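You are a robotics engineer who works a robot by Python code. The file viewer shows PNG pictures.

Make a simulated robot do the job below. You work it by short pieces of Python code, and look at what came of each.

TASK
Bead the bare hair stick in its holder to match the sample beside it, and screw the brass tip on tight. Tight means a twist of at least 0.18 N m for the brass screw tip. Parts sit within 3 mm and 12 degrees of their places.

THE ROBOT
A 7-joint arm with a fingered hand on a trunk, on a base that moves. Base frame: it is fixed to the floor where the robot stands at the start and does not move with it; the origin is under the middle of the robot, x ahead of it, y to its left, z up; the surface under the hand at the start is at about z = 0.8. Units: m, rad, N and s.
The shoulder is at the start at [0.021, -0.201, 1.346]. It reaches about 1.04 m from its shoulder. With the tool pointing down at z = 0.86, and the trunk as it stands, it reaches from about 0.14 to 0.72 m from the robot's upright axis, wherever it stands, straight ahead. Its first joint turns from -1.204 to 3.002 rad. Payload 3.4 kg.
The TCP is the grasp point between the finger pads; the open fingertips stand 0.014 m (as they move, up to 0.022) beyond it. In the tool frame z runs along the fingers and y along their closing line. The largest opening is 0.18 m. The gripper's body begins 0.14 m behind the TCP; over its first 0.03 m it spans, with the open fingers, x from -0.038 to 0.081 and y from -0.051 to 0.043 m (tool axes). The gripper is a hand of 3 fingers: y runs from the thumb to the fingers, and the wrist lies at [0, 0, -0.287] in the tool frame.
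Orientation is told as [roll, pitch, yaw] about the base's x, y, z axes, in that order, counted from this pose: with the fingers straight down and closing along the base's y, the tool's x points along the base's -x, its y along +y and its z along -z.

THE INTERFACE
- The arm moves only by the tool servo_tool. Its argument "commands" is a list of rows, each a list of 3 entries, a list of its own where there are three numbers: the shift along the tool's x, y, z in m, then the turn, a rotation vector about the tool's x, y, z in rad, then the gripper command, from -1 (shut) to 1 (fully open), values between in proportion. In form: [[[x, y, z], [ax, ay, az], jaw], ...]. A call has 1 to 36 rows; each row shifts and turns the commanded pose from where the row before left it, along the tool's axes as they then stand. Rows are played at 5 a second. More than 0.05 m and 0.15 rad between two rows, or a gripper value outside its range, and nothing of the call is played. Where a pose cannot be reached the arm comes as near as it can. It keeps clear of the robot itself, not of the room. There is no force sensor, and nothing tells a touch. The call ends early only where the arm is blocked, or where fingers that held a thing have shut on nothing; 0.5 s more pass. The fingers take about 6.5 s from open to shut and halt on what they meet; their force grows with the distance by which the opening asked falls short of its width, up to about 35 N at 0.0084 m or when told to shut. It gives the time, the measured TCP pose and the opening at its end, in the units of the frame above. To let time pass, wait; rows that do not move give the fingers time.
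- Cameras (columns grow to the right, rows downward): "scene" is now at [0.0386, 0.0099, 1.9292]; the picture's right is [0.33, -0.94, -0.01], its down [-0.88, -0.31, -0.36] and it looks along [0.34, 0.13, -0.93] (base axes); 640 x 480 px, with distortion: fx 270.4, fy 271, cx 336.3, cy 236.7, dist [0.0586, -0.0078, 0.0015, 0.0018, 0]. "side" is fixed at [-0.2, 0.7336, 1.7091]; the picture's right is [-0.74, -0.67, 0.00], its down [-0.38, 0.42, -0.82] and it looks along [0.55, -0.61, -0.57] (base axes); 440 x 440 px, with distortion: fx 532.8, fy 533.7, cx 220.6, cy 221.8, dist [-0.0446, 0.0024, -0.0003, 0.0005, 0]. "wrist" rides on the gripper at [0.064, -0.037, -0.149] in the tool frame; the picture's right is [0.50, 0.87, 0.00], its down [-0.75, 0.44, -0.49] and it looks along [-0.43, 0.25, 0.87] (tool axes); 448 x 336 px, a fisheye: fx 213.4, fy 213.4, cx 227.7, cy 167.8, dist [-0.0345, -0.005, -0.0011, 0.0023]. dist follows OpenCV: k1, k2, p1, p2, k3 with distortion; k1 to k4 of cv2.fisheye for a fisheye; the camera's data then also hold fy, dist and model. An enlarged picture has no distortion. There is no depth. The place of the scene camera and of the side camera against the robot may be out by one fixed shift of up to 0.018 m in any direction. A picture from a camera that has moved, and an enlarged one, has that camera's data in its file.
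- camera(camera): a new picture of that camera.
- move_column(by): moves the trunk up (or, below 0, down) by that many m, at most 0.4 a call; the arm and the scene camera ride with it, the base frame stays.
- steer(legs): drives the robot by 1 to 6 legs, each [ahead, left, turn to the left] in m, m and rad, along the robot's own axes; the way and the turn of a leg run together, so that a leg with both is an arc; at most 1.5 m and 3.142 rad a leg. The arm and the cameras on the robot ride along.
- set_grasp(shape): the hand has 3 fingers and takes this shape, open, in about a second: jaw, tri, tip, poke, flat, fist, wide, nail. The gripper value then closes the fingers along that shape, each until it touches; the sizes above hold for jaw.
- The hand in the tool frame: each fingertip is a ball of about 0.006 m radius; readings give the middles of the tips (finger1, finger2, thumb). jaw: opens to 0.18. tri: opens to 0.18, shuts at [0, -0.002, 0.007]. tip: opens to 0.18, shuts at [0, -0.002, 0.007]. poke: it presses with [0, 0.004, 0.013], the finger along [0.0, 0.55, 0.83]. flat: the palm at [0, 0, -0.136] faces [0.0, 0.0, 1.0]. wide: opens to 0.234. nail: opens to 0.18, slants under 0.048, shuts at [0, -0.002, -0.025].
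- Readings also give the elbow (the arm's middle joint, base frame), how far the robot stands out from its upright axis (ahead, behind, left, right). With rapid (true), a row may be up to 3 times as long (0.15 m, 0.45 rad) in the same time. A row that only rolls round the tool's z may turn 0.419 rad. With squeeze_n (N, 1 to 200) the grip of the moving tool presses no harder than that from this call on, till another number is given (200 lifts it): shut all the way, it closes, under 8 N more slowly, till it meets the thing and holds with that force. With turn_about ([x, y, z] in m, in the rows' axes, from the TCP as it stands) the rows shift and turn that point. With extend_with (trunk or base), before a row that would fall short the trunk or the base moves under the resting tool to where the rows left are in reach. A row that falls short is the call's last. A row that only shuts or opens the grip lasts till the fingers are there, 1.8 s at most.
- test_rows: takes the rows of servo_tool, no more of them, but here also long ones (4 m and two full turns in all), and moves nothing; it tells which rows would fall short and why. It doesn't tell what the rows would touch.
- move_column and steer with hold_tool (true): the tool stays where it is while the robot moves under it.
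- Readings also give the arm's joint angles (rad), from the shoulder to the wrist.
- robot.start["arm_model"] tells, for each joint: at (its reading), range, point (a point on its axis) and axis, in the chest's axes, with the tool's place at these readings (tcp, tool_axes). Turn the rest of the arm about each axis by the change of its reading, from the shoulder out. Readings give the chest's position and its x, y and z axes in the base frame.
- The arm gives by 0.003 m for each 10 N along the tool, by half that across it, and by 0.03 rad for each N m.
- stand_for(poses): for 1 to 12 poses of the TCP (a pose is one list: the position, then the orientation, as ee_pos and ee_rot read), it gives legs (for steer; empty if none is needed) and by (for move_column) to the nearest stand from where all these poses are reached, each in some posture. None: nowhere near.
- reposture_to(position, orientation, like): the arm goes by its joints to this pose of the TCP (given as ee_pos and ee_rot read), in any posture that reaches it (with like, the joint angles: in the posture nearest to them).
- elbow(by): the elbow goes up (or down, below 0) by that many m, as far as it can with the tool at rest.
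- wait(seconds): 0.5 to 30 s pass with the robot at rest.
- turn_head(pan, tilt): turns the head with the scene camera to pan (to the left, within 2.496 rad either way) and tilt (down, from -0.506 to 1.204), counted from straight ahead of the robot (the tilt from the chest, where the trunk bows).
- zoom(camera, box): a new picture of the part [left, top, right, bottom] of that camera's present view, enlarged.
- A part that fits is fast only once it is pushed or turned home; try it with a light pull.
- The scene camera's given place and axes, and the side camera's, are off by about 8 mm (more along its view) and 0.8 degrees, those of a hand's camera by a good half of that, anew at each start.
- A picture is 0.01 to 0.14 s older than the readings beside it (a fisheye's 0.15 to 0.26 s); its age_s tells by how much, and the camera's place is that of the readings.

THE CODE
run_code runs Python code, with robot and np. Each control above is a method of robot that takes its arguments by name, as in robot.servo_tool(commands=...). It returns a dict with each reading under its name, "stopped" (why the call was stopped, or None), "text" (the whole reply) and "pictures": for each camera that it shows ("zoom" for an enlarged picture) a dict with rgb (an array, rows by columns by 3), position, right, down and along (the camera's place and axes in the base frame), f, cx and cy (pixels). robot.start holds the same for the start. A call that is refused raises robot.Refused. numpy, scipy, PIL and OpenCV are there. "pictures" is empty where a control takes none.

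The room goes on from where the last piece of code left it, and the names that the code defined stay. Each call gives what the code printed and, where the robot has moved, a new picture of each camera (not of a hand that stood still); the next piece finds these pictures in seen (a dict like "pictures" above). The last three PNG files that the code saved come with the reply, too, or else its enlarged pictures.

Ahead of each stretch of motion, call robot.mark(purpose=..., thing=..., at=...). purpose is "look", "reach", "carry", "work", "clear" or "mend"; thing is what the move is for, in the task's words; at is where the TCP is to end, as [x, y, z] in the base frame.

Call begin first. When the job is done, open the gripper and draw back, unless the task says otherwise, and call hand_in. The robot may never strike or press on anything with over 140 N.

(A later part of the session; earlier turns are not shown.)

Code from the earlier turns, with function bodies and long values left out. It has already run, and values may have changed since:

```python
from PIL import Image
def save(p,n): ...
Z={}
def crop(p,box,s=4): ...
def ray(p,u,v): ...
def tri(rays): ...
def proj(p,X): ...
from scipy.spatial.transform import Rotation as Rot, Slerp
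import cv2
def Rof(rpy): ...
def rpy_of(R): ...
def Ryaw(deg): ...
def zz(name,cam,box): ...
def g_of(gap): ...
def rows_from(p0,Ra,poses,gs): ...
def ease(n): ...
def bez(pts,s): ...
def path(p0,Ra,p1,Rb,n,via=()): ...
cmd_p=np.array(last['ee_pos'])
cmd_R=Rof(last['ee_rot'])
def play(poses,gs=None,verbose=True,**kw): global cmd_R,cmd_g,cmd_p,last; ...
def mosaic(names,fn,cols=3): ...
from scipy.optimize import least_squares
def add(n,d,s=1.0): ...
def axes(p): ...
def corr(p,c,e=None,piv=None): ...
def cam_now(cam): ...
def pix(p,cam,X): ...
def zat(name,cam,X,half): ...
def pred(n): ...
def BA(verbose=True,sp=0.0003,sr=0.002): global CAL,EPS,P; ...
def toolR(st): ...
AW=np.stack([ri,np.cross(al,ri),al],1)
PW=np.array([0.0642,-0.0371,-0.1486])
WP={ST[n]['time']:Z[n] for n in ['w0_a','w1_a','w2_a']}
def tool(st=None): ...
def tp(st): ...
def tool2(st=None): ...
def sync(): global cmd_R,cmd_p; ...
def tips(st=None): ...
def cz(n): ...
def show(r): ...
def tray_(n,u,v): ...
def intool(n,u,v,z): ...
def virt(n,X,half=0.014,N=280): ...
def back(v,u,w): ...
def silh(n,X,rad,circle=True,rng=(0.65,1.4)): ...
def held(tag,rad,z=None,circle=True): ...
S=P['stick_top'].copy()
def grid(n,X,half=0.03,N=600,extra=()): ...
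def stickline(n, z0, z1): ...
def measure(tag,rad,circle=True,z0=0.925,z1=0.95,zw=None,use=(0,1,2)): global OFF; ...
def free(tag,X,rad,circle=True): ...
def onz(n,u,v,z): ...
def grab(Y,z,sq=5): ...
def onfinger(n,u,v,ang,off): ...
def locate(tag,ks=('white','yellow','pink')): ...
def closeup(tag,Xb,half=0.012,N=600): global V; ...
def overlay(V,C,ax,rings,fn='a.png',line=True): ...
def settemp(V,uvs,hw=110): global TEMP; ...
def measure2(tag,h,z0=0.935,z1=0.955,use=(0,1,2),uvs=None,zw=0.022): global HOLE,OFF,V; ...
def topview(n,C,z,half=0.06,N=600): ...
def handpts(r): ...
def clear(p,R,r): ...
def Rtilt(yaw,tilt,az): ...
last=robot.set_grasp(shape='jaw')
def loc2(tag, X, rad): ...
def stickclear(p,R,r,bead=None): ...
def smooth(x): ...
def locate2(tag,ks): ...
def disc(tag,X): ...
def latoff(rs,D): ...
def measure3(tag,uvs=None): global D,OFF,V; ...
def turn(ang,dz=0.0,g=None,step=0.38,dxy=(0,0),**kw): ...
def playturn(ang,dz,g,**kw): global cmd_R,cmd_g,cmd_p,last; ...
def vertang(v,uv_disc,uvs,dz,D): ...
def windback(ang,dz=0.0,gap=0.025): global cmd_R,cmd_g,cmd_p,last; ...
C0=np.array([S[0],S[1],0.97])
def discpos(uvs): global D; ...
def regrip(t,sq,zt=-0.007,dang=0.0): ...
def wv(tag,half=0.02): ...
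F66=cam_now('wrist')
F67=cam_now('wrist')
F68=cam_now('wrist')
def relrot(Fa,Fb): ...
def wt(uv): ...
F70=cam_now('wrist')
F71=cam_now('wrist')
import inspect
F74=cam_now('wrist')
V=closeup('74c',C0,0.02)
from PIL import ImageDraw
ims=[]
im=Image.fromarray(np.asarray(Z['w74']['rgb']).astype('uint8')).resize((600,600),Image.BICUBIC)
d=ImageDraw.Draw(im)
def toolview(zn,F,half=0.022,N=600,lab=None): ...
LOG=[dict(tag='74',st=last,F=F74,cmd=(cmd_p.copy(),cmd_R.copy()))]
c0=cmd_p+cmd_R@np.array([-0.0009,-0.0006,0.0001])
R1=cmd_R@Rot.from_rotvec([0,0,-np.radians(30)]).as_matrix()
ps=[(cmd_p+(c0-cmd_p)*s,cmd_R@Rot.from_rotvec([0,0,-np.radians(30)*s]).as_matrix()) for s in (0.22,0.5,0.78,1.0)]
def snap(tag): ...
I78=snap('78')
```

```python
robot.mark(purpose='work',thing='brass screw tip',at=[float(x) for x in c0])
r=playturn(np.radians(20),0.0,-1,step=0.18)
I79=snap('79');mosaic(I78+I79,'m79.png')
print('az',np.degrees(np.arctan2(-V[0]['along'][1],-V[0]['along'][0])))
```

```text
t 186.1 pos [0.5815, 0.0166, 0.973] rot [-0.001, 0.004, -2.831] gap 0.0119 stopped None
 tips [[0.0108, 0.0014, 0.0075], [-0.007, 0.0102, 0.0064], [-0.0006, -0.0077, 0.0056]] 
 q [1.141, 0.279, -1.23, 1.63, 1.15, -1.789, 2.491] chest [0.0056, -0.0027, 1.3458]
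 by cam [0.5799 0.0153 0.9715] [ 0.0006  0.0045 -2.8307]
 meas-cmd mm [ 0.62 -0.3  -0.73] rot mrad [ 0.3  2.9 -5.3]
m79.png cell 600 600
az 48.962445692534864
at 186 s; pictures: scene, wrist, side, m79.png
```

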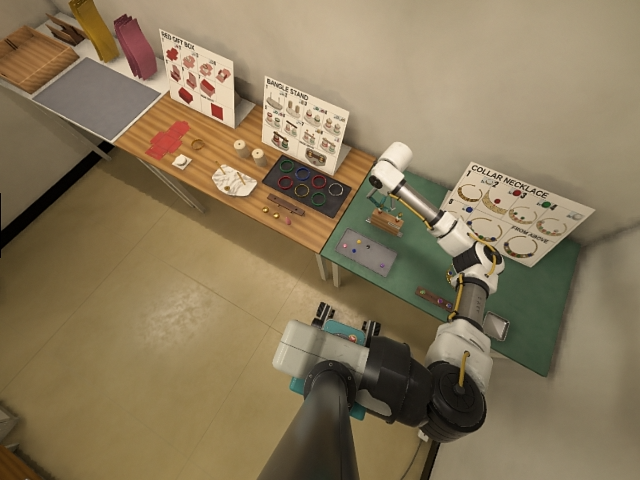

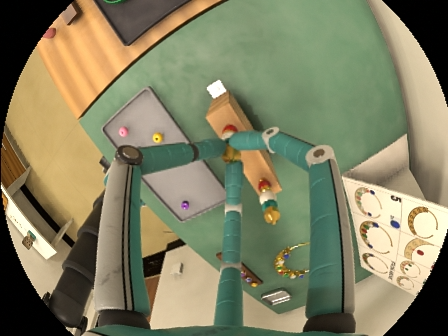

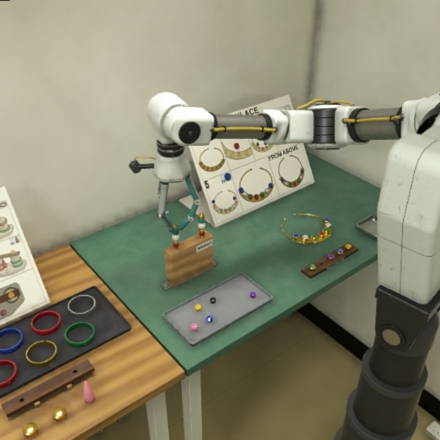

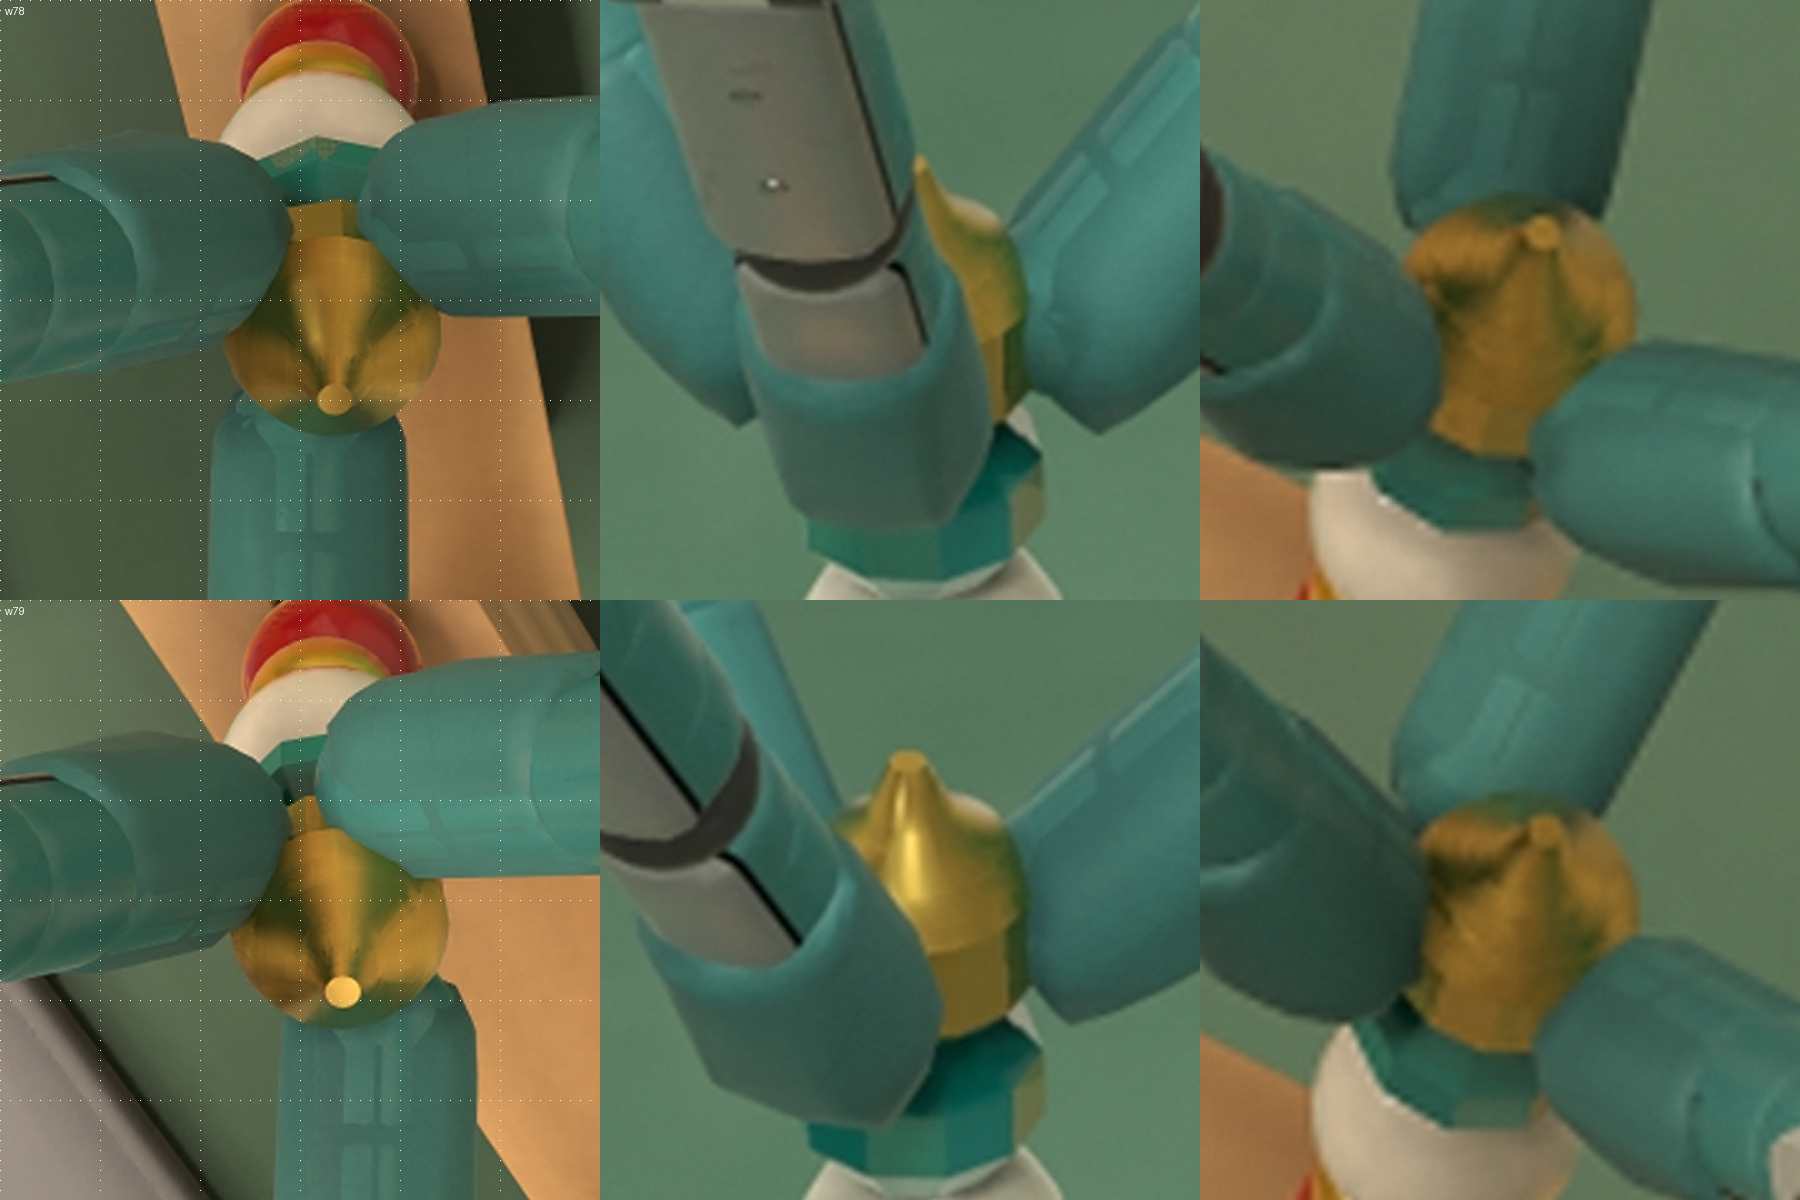

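```python
views={'66':F66,'67':F67,'68':F68,'69':WP[176.7],'70':F70,'71':F71,'74':F74,'78':LOG[1]['F'],'79':LOG[2]['F']}
Kf=np.array([[F74['f'],0,F74['cx']],[0,F74['fy'],F74['cy']],[0,0,1.]]);Df=np.array(F74['dist'],float)
def fproj(Y):
    r_=np.hypot(Y[...,0],Y[...,1])+1e-12;th=np.arctan2(r_,Y[...,2]);td=th*(1+Df[0]*th**2+Df[1]*th**4+Df[2]*th**6+Df[3]*th**8)
    return np.stack([Kf[0,2]+Kf[0,0]*td*Y[...,0]/r_,Kf[1,2]+Kf[1,1]*td*Y[...,1]/r_],-1)
def funproj(uv):
    x=(uv[...,0]-Kf[0,2])/Kf[0,0];y=(uv[...,1]-Kf[1,2])/Kf[1,1];td=np.hypot(x,y)+1e-12;th=td.copy()
    for _ in range(12): th=td/(1+Df[0]*th**2+Df[1]*th**4+Df[2]*th**6+Df[3]*th**8)
    return np.stack([np.sin(th)*x/td,np.sin(th)*y/td,np.cos(th)],-1)
def gray(F): 
    g=cv2.cvtColor(np.asarray(F['rgb']).astype('uint8'),cv2.COLOR_RGB2GRAY);return g
MASK=np.zeros((336,448),np.uint8);cv2.circle(MASK,(228,168),218,255,-1)
for poly in ([(88,336),(100,140),(215,122),(275,118),(352,140),(364,336),(296,336),(300,180),(250,168),(250,336),(206,336),(210,175),(150,178),(156,336)],[(0,312),(448,312),(448,336),(0,336)]):
    cv2.fillPoly(MASK,[np.array(poly,np.int32)],0)
MASK[:5]=0;MASK[:,:5]=0;MASK[:,-5:]=0
def pairpose(Fa,Fb):
    Aa,Ab=[axes(corr(F,CAL['wrist'])) for F in (Fa,Fb)];oa,ob=[np.array(corr(F,CAL['wrist'])['position']) for F in (Fa,Fb)]
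    def a2b(uv):
        d=funproj(uv)@Aa.T;inv=np.maximum(d[...,2]/(0.805-oa[2]),1.0);X=oa+d/inv[...,None];return fproj((X-ob)@Ab),d,inv
    uu,vv=np.meshgrid(np.arange(448.),np.arange(336.));m,_,_=a2b(np.stack([uu,vv],-1));m=m.astype('float32')
    a=gray(Fa);b=cv2.remap(gray(Fb),m[...,0],m[...,1],cv2.INTER_CUBIC);mk=cv2.erode(np.minimum(MASK,cv2.remap(MASK,m[...,0],m[...,1],cv2.INTER_NEAREST)),np.ones((7,7),np.uint8))
    b=np.clip(b*(a[mk>0].mean()/b[mk>0].mean()),0,255).astype('uint8')
    p0=cv2.goodFeaturesToTrack(a,500,0.01,4,mask=mk);p1,st,_=cv2.calcOpticalFlowPyrLK(a,b,p0,None,winSize=(9,9),maxLevel=3);pb,_,_=cv2.calcOpticalFlowPyrLK(b,a,p1,None,winSize=(9,9),maxLevel=3)
    ok=(st.ravel()==1)&(np.linalg.norm(pb-p0,axis=2).ravel()<0.2);p0=p0[ok,0].astype(float);p1=p1[ok,0].astype(float)
    _,d0,inv0=a2b(p0);d1=funproj(a2b(p1)[0])@Ab.T
    X=oa+d0/inv0[:,None];flat=(np.linalg.norm(p1-p0,axis=1)<2.5)&(inv0>1)
    def f(e):
        t=ob-oa+e[:3];d=d1@Rot.from_rotvec(e[3:]).as_matrix().T
        n=np.cross(t,d0);n/=np.linalg.norm(n,axis=1)[:,None];r1=(n*d).sum(1)*213
        Y=X-oa-t;Y/=np.linalg.norm(Y,axis=1)[:,None];sig=np.hypot(0.1,213*np.linalg.norm(t)*0.006/0.1)
        r2=((Y-d)*np.cross(n,d)).sum(1)[flat]*213*0.1/sig
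        return np.r_[r1,r2,e[:3]/0.002*0.1]
    q=least_squares(f,np.zeros(6),loss='soft_l1',f_scale=0.1,x_scale=0.001);q=least_squares(f,q.x,loss='cauchy',f_scale=0.12,x_scale=0.001)
    sd=np.sqrt(np.diag(np.linalg.inv(q.jac.T@q.jac)))*0.1
    return np.round(q.x*1000,2),np.round(sd[-1]*1000,2),np.round(np.median(np.abs(q.fun[:len(d0)])),3),len(d0)
for a,b in [('68','67'),('68','66'),('74','66'),('68','74'),('74','71'),('74','69'),('69','70'),('69','78'),('74','78'),('74','79'),('69','79'),('78','79')]:
    print(a,b,*pairpose(views[a],views[b]))
```

```text
68 67 [ 0.26  0.2   0.66 -1.54 -0.82  5.24] 0.07 0.066 188
68 66 [-1.55  0.    0.25 -2.08 -3.96  5.19] 0.35 0.09 47
74 66 [-0.86 -0.7   1.8  -1.51  0.25  5.52] 0.23 0.06 70
68 74 [ 1.33  0.32 -2.09 -0.87  1.07 -1.31] 0.5 0.087 43
74 71 [-1.02 -0.73  0.1  -0.95  1.7   1.8 ] 0.07 0.072 191
74 69 [-1.05 -0.76  0.81  1.85  1.49 -7.08] 0.9 0.077 20
69 70 [ 2.46 -1.37 -0.55  0.98  2.93  6.89] 0.1 0.057 123
69 78 [ 4.08 -0.4  -0.59  0.29  4.96  4.19] 0.24 0.095 99
74 78 [ 1.24 -0.48 -0.53  0.38  1.76 -1.96] 0.64 0.081 24
74 79 [-1.07 -0.11 -0.38 -0.17  2.38  1.86] 0.32 0.103 100
69 79 [ 1.65  0.75 -0.69 -0.39  4.3  10.97] 1.07 0.132 28
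78 79 [  0.32 -31.05   3.94  84.04  -0.64  -5.69] 0.59 0.551 45
at 186 s; pictures: none, as the robot has not moved
```

```python
def truerel(Fa,Fb):
    e=pairpose(Fa,Fb)[0]/1000
    Aa,Ab=[axes(corr(F,CAL['wrist'])) for F in (Fa,Fb)];oa,ob=[np.array(corr(F,CAL['wrist'])['position']) for F in (Fa,Fb)]
    dR=Rot.from_rotvec(e[3:]).as_matrix()@Ab@Aa.T;t=ob-oa+e[:3];X=np.array([S[0],S[1],0.966])
    return np.round(t*1000,2),np.round(Rot.from_matrix(dR).as_rotvec()*1000,1),np.round((oa+t+dR@(X-oa)-X)*1000,2)
for a,b in [('67','68'),('69','70'),('71','74'),('66','67'),('74','78'),('74','79')]:
    print(a,b,*truerel(views[a],views[b]))
ts=sorted(WP.keys())[-24:]
for t_ in ts:
    p=WP[t_];R=Rot.from_matrix(axes(p)@AW.T).as_matrix();print(t_,np.round(p['position']-R@PW,4),np.round(rpy_of(R),4))
ims=[]
for t_ in ts:
    im=Image.fromarray(np.asarray(WP[t_]['rgb']).astype('uint8')[115:195,188:268]).resize((300,300),Image.BICUBIC);ImageDraw.Draw(im).text((5,5),str(t_),fill=(255,255,255));ims.append(im)
mosaic(ims,'m80.png',6)
am=robot.start['arm_model'];print(am)
```

```text
67 68 [-0.26  0.05 -1.84] [-1.   1.3 -6.2] [-0.57  0.32 -1.73]
69 70 [ 0.25  0.04 -1.95] [-0.2  2.1  6.1] [ 0.35 -0.13 -1.89]
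71 74 [-1.27  0.2   0.53] [ 0.2 -0.4  0.6] [-1.17  0.19  0.5 ]
66 67 [  7.81 -17.53  -0.32] [  -2.4    0.4 -279.2] [ 0.15  1.19 -0.23]
74 78 [-32.48  24.14  -0.03] [ -1.2  -6.8 518.9] [-1.65  1.72 -0.26]
74 79 [-11.03   9.9   -0.98] [ -0.9  -4.1 167.9] [-2.08  0.87 -1.15]
133.5 [0.5806 0.0175 0.9755] [-0.0018 -0.0001  2.102 ]
137.2 [0.5817 0.0165 0.974 ] [-0.0034  0.0056 -3.1402]
141.9 [0.5819 0.0163 0.9739] [-0.0061 -0.0003  2.4483]
143.4 [0.5797 0.0164 0.9736] [-0.0004  0.0019  2.5705]
147.4 [0.5808 0.0136 0.9734] [ 0.0042  0.0001 -2.9841]
147.8 [0.5811 0.0138 0.9733] [ 0.005   0.0002 -2.9815]
152.2 [0.5797 0.0154 0.9744] [-0.0022  0.001   2.3116]
153.6 [0.5813 0.0154 0.9728] [-0.0008  0.0025  2.3084]
156.3 [0.582  0.0159 0.972 ] [ 0.0007 -0.0008 -0.5781]
158.7 [0.5805 0.0161 0.9716] [ 0.0038  0.0001 -3.0166]
163.1 [0.5816 0.0174 0.9723] [-0.0026  0.0011  2.2527]
164.4 [0.5813 0.0171 0.9727] [-0.0022  0.0006  2.2512]
166.3 [0.5804 0.015  0.9728] [-0.0019 -0.0015  0.9409]
168.5 [0.5803 0.0162 0.9729] [ 0.0011  0.0008 -0.8913]
171.2 [0.5808 0.0161 0.9718] [-0.0027 -0.0021  3.1269]
172.8 [0.5794 0.0161 0.972 ] [-0.0063  0.0031  2.8475]
173.9 [0.5793 0.0161 0.9709] [-0.0035  0.0034  2.8467]
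176.7 [0.5829 0.0143 0.9738] [ 0.0007  0.0039 -2.3912]
178.3 [0.5808 0.0155 0.9724] [ 0.0022  0.0037 -2.392 ]
180.3 [0.5819 0.0153 0.972 ] [-0.0024  0.0021 -2.9982]
181.5 [0.5804 0.0146 0.9724] [-0.0019 -0.0015 -2.9965]
182.3 [0.5805 0.0143 0.9724] [-0.0017 -0.0016 -2.9967]
184.9 [0.5787 0.016  0.9727] [ 0.0035  0.0053 -2.4759]
186.1 [0.5799 0.0153 0.9715] [ 0.0006  0.0045 -2.8307]
m80.png cell 300 300
{'at': [1.09066, 1.72229, -0.90164, 2.14431, 1.72753, -1.69332, -1.11666], 'range': [[-1.15192, 2.96706], [-0.40143, 2.56563], [-2.56563, 2.56563], [0.03491, 2.51327], [-2.86234, 2.86234], [-2.00713, 2.00713], [-3.00197, 3.00197]], 'point': [[0.0185, -0.1176, 0.0013], [0.0185, -0.1925, 0.0018], [0.003, -0.3066, 0.0105], [-0.0018, -0.5765, 0.0372], [0.1128, -0.5555, 0.0564], [0.3571, -0.5094, 0.0867], [0.3574, -0.5101, 0.0317]], 'axis': [[0.0, -1.0, 0.0063], [-0.4609, -0.0055, -0.8874], [-0.134, -0.9881, 0.0758], [-0.1826, 0.0998, 0.9781], [0.8909, 0.4376, 0.1217], [0.4393, -0.8982, 0.014], [0.0057, -0.0128, -0.9999]], 'slides': [False, False, False, False, False, False, False], 'tcp': [0.3588, -0.513, -0.2004], 'tool_axes': [[-1.0, -0.0008, -0.0057], [-0.0007, 0.9999, -0.0128], [0.0057, -0.0128, -0.9999]]}
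at 186 s; pictures: m80.png
```

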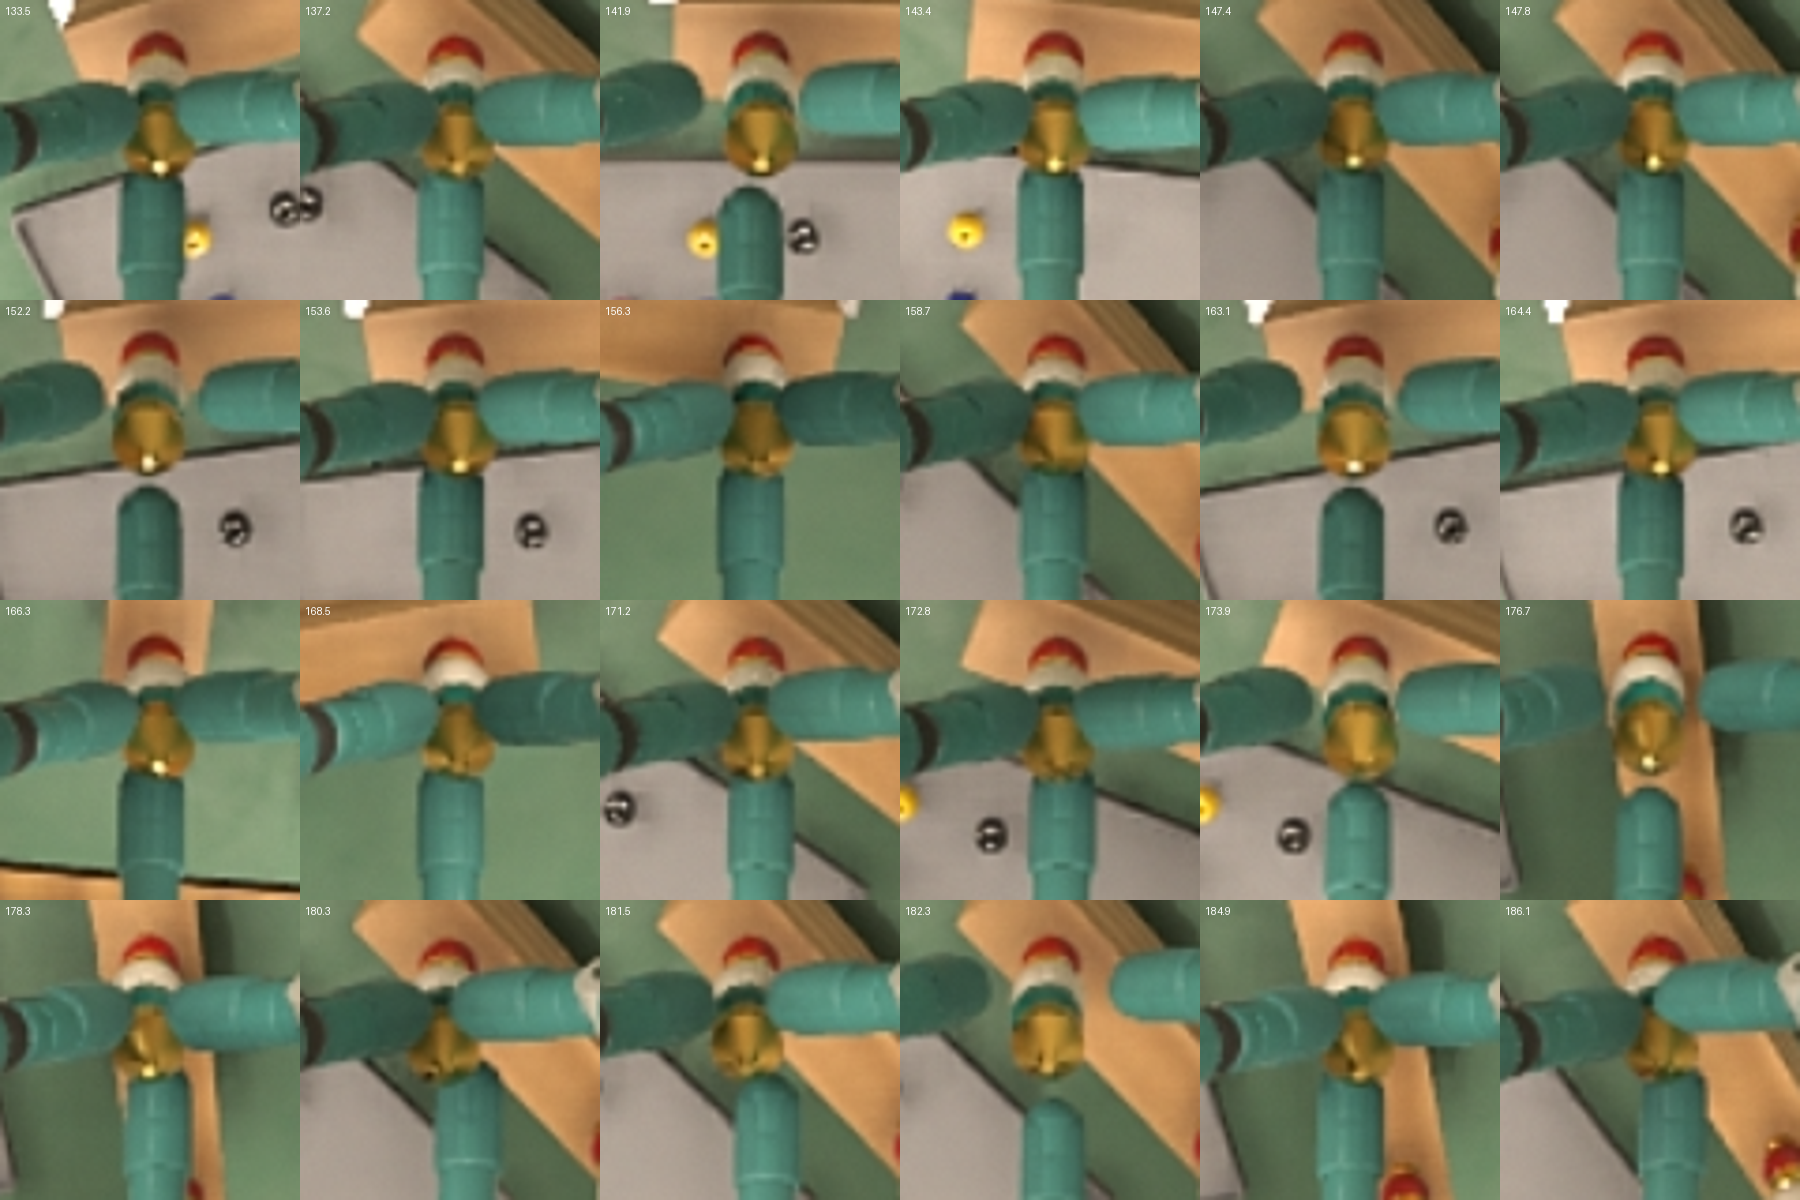

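```python
ks=list(Z.keys());i0=[i for i,k in enumerate(ks) if '55' in k or '56' in k][0];print(ks[i0:])
def parent(zn):
    c=Z[zn];return min(WP.items(),key=lambda kv:np.linalg.norm(np.array(kv[1]['position'])-np.array(c['position'])))
sel=[k for k in ks[i0:] if k.startswith('w') and k[1:].rstrip('c').isdigit()]
seenT=set();ims=[]
for k in sel:
    t_,F=parent(k)
    if t_ in seenT or t_<147: continue
    seenT.add(t_);az=np.degrees(np.arctan2(F['position'][1]-S[1],F['position'][0]-S[0]))
    ims.append(toolview(k,F,half=0.018,N=450,lab='%s t=%s az=%.1f'%(k,t_,az)));print(k,t_,round(az,1))
mosaic(ims,'m81.png',4)
```

```text
['w55', 'side55', 'scene55', 'w56', 'side56', 'scene56', 'w57', 'side57', 'scene57', 'side57b', 'w58', 'side58', 'scene58', 'side58b', 'w59', 'w60', 'w60c', 'side60c', 'scene60c', 'w61', 'w61c', 'side61c', 'scene61c', 'w62', 'side62', 'scene62', 'side62b', 'w63', 'w64', 'w64c', 'side64c', 'scene64c', 'w65', 'w65c', 'side65c', 'scene65c', 'w66', 'w66c', 'side66c', 'scene66c', 'w66L', 'w66R', 'w66T', 'w66F', 'side66b', 'w67', 'w67c', 'side67c', 'scene67c', 'side67b', 'w68', 'w68c', 'side68c', 'scene68c', 'w69c', 'side69c', 'scene69c', 'w70', 'w71', 'w71c', 'side71c', 'scene71c', 'side71b', 'w72c', 'side72c', 'scene72c', 'w74c', 'side74c', 'scene74c', 'side74b', 'w74', 'w78c', 'side78c', 'scene78c', 'w78', 'w79c', 'side79c', 'scene79c', 'w79']
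w57 147.4 38.8
w58 152.2 -18.2
w59 153.6 -17.8
w60 156.3 176.6
w61 158.7 38.6
w62 163.1 -19.7
w63 164.4 -20.1
w64 166.3 -97.3
w65 168.5 159.0
w66 171.2 29.6
w67 172.8 13.6
w68 173.9 13.9
w69c 176.7 72.2
w70 178.3 74.1
w71 180.3 37.9
w72c 181.5 38.2
w74c 182.3 38.0
w78c 184.9 71.2
w79c 186.1 49.1
m81.png cell 450 450
at 186 s; pictures: none, as the robot has not moved
```

View m81.png

```text
The path m81.png is not an absolute path, it should start with `/`. Maybe you meant /m81.png?
```

```python
mosaic(ims[:8],'m81a.png',4);mosaic(ims[8:16],'m81b.png',4)
```

```text
m81a.png cell 450 450
m81b.png cell 450 450
at 186 s; pictures: m81a.png, m81b.png
```

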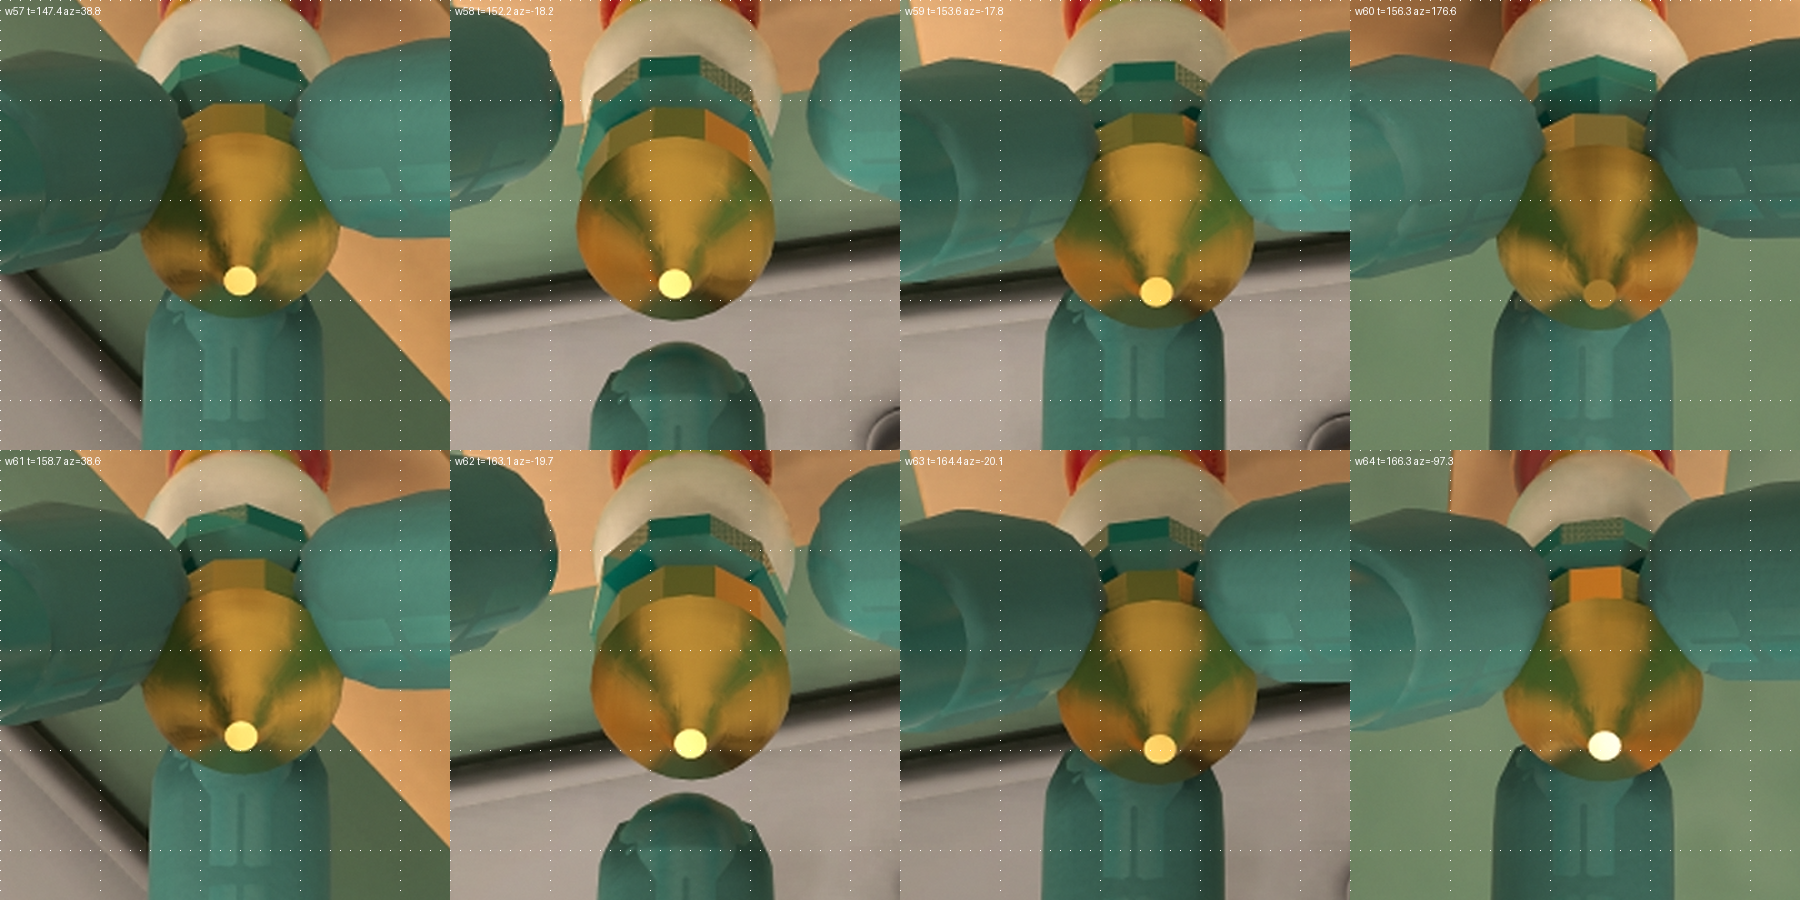

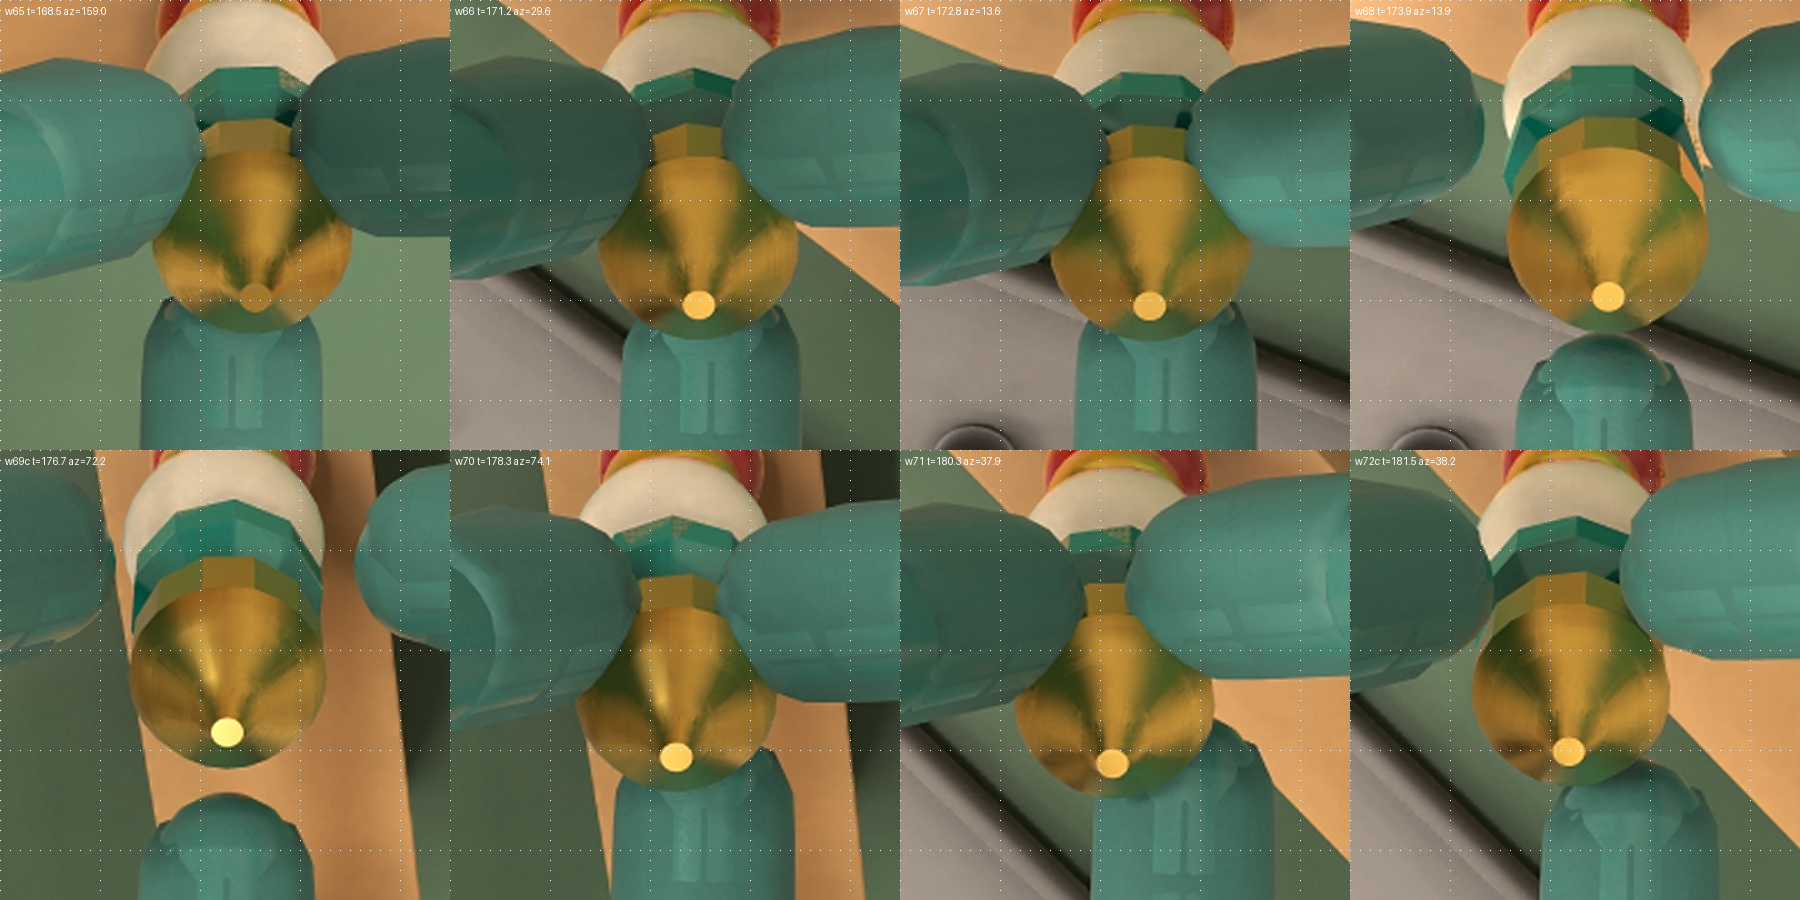

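```python
robot.mark(purpose='work',thing='brass screw tip',at=[float(x) for x in c0])
sync()
r=play([(cmd_p.copy(),cmd_R)]*3,-1,squeeze_n=10)
I82=snap('82');mosaic(I79+I82,'m82.png')
print('az',np.degrees(np.arctan2(-V[0]['along'][1],-V[0]['along'][0])))
print(*truerel(LOG[-2]['F'],LOG[-1]['F']))
```

```text
t 187.3 pos [0.5822, 0.0176, 0.9737] rot [0.0, 0.008, -2.828] gap 0.0112 stopped None
 tips [[0.0088, 0.0056, 0.0065], [-0.0119, 0.0076, 0.0074], [0.0, -0.0102, 0.0055]] 
 q [1.143, 0.281, -1.229, 1.632, 1.148, -1.789, 2.487] chest [0.0067, -0.0037, 1.3466]
 by cam [0.5808 0.0153 0.9723] [ 0.0008  0.0057 -2.8282]
 meas-cmd mm [0.81 0.51 0.71] rot mrad [ 0.3 -2.6  2.8]
m82.png cell 600 600
az 49.125679616408355
[1.32 0.1  1.12] [-0.2 -2.2 -0.6] [1.65 0.1  1.02]
at 187 s; pictures: scene, wrist, side, m82.png
```

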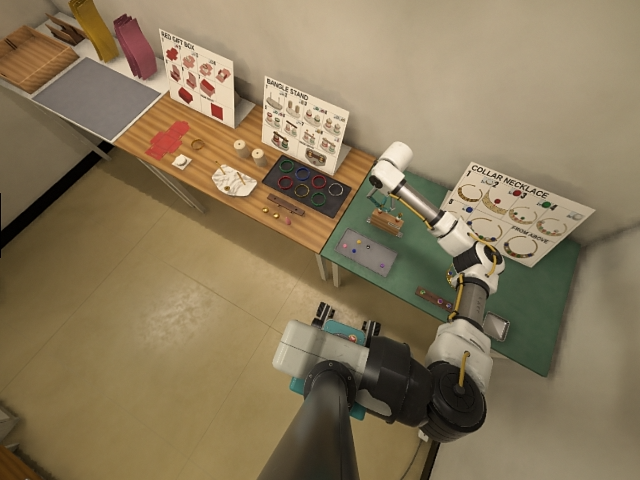

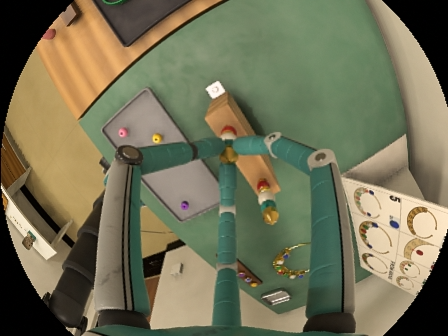

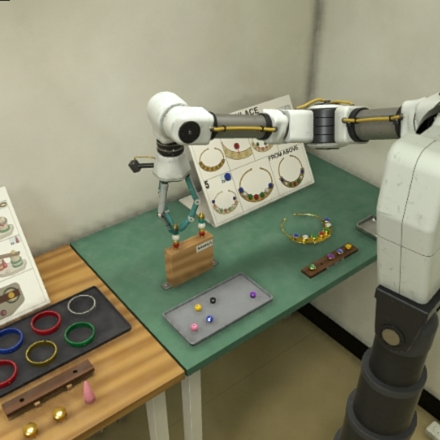

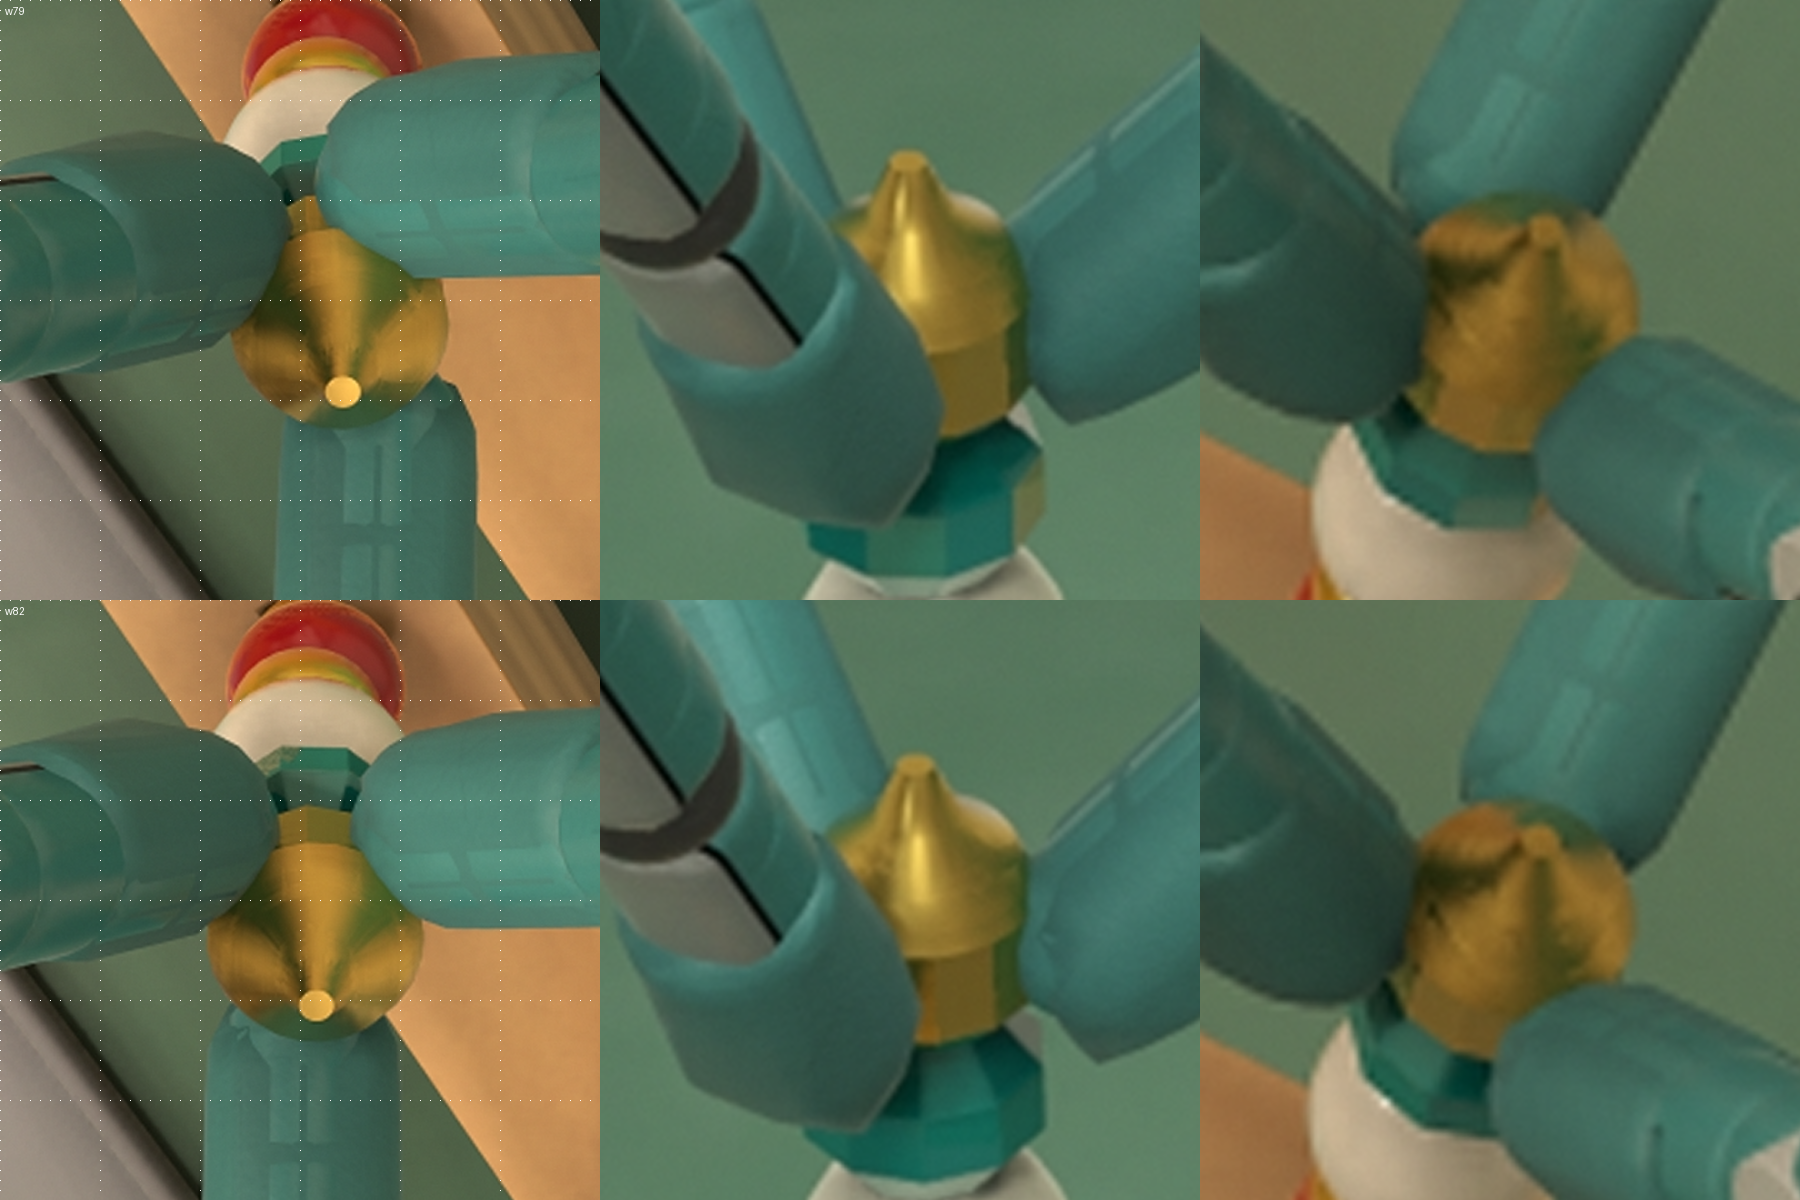

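```python
rows=[[[0,0,0],[0,0,0],-1],[[0,0,0],[0,0,0.10],-1],[[0,0,0],[0,0,0.415],-1]]
print(last["joints allow a turn about the tool's z of"])
tr=robot.test_rows(commands=rows);print(tr['text'][:500])
robot.mark(purpose='work',thing='brass screw tip',at=[float(x) for x in c0])
sync()
last=robot.servo_tool(commands=rows,squeeze_n=28);cmd_R=cmd_R@Rot.from_rotvec([0,0,0.515]).as_matrix();show(last)
I83=snap('83');mosaic(I82+I83,'m83.png')
print('az',np.degrees(np.arctan2(-V[0]['along'][1],-V[0]['along'][0])))
print(*truerel(LOG[-2]['F'],LOG[-1]['F']))
```

```text
[0.698, -5.585]
every row is in reach
fingertips at the last pose, as now bent (base frame): [[0.589, 0.01, 0.966], [0.568, 0.012, 0.966], [0.583, 0.026, 0.967]]
t 188.5 pos [0.5791, 0.019, 0.9721] rot [-0.004, 0.0, 2.94] gap 0.011 stopped None
 tips [[0.0049, -0.0077, 0.0027], [0.0002, 0.0143, 0.0047], [0.0, -0.007, 0.0054]] 
 q [1.082, 0.253, -1.154, 1.628, 1.087, -1.843, 2.978] chest [0.0055, -0.0004, 1.3457]
 by cam [0.5781 0.0183 0.9716] [-0.0031  0.0033  2.9374]
 meas-cmd mm [-2.91  2.24 -1.15] rot mrad [ 1.4  4.3 -1.4]
m83.png cell 600 600
az 21.393146504219466
[ 18.36 -28.    -0.75] [   7.3    4.2 -476.9] [-1.86  1.38 -0.8 ]
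at 188 s; pictures: scene, wrist, side, m83.png
```

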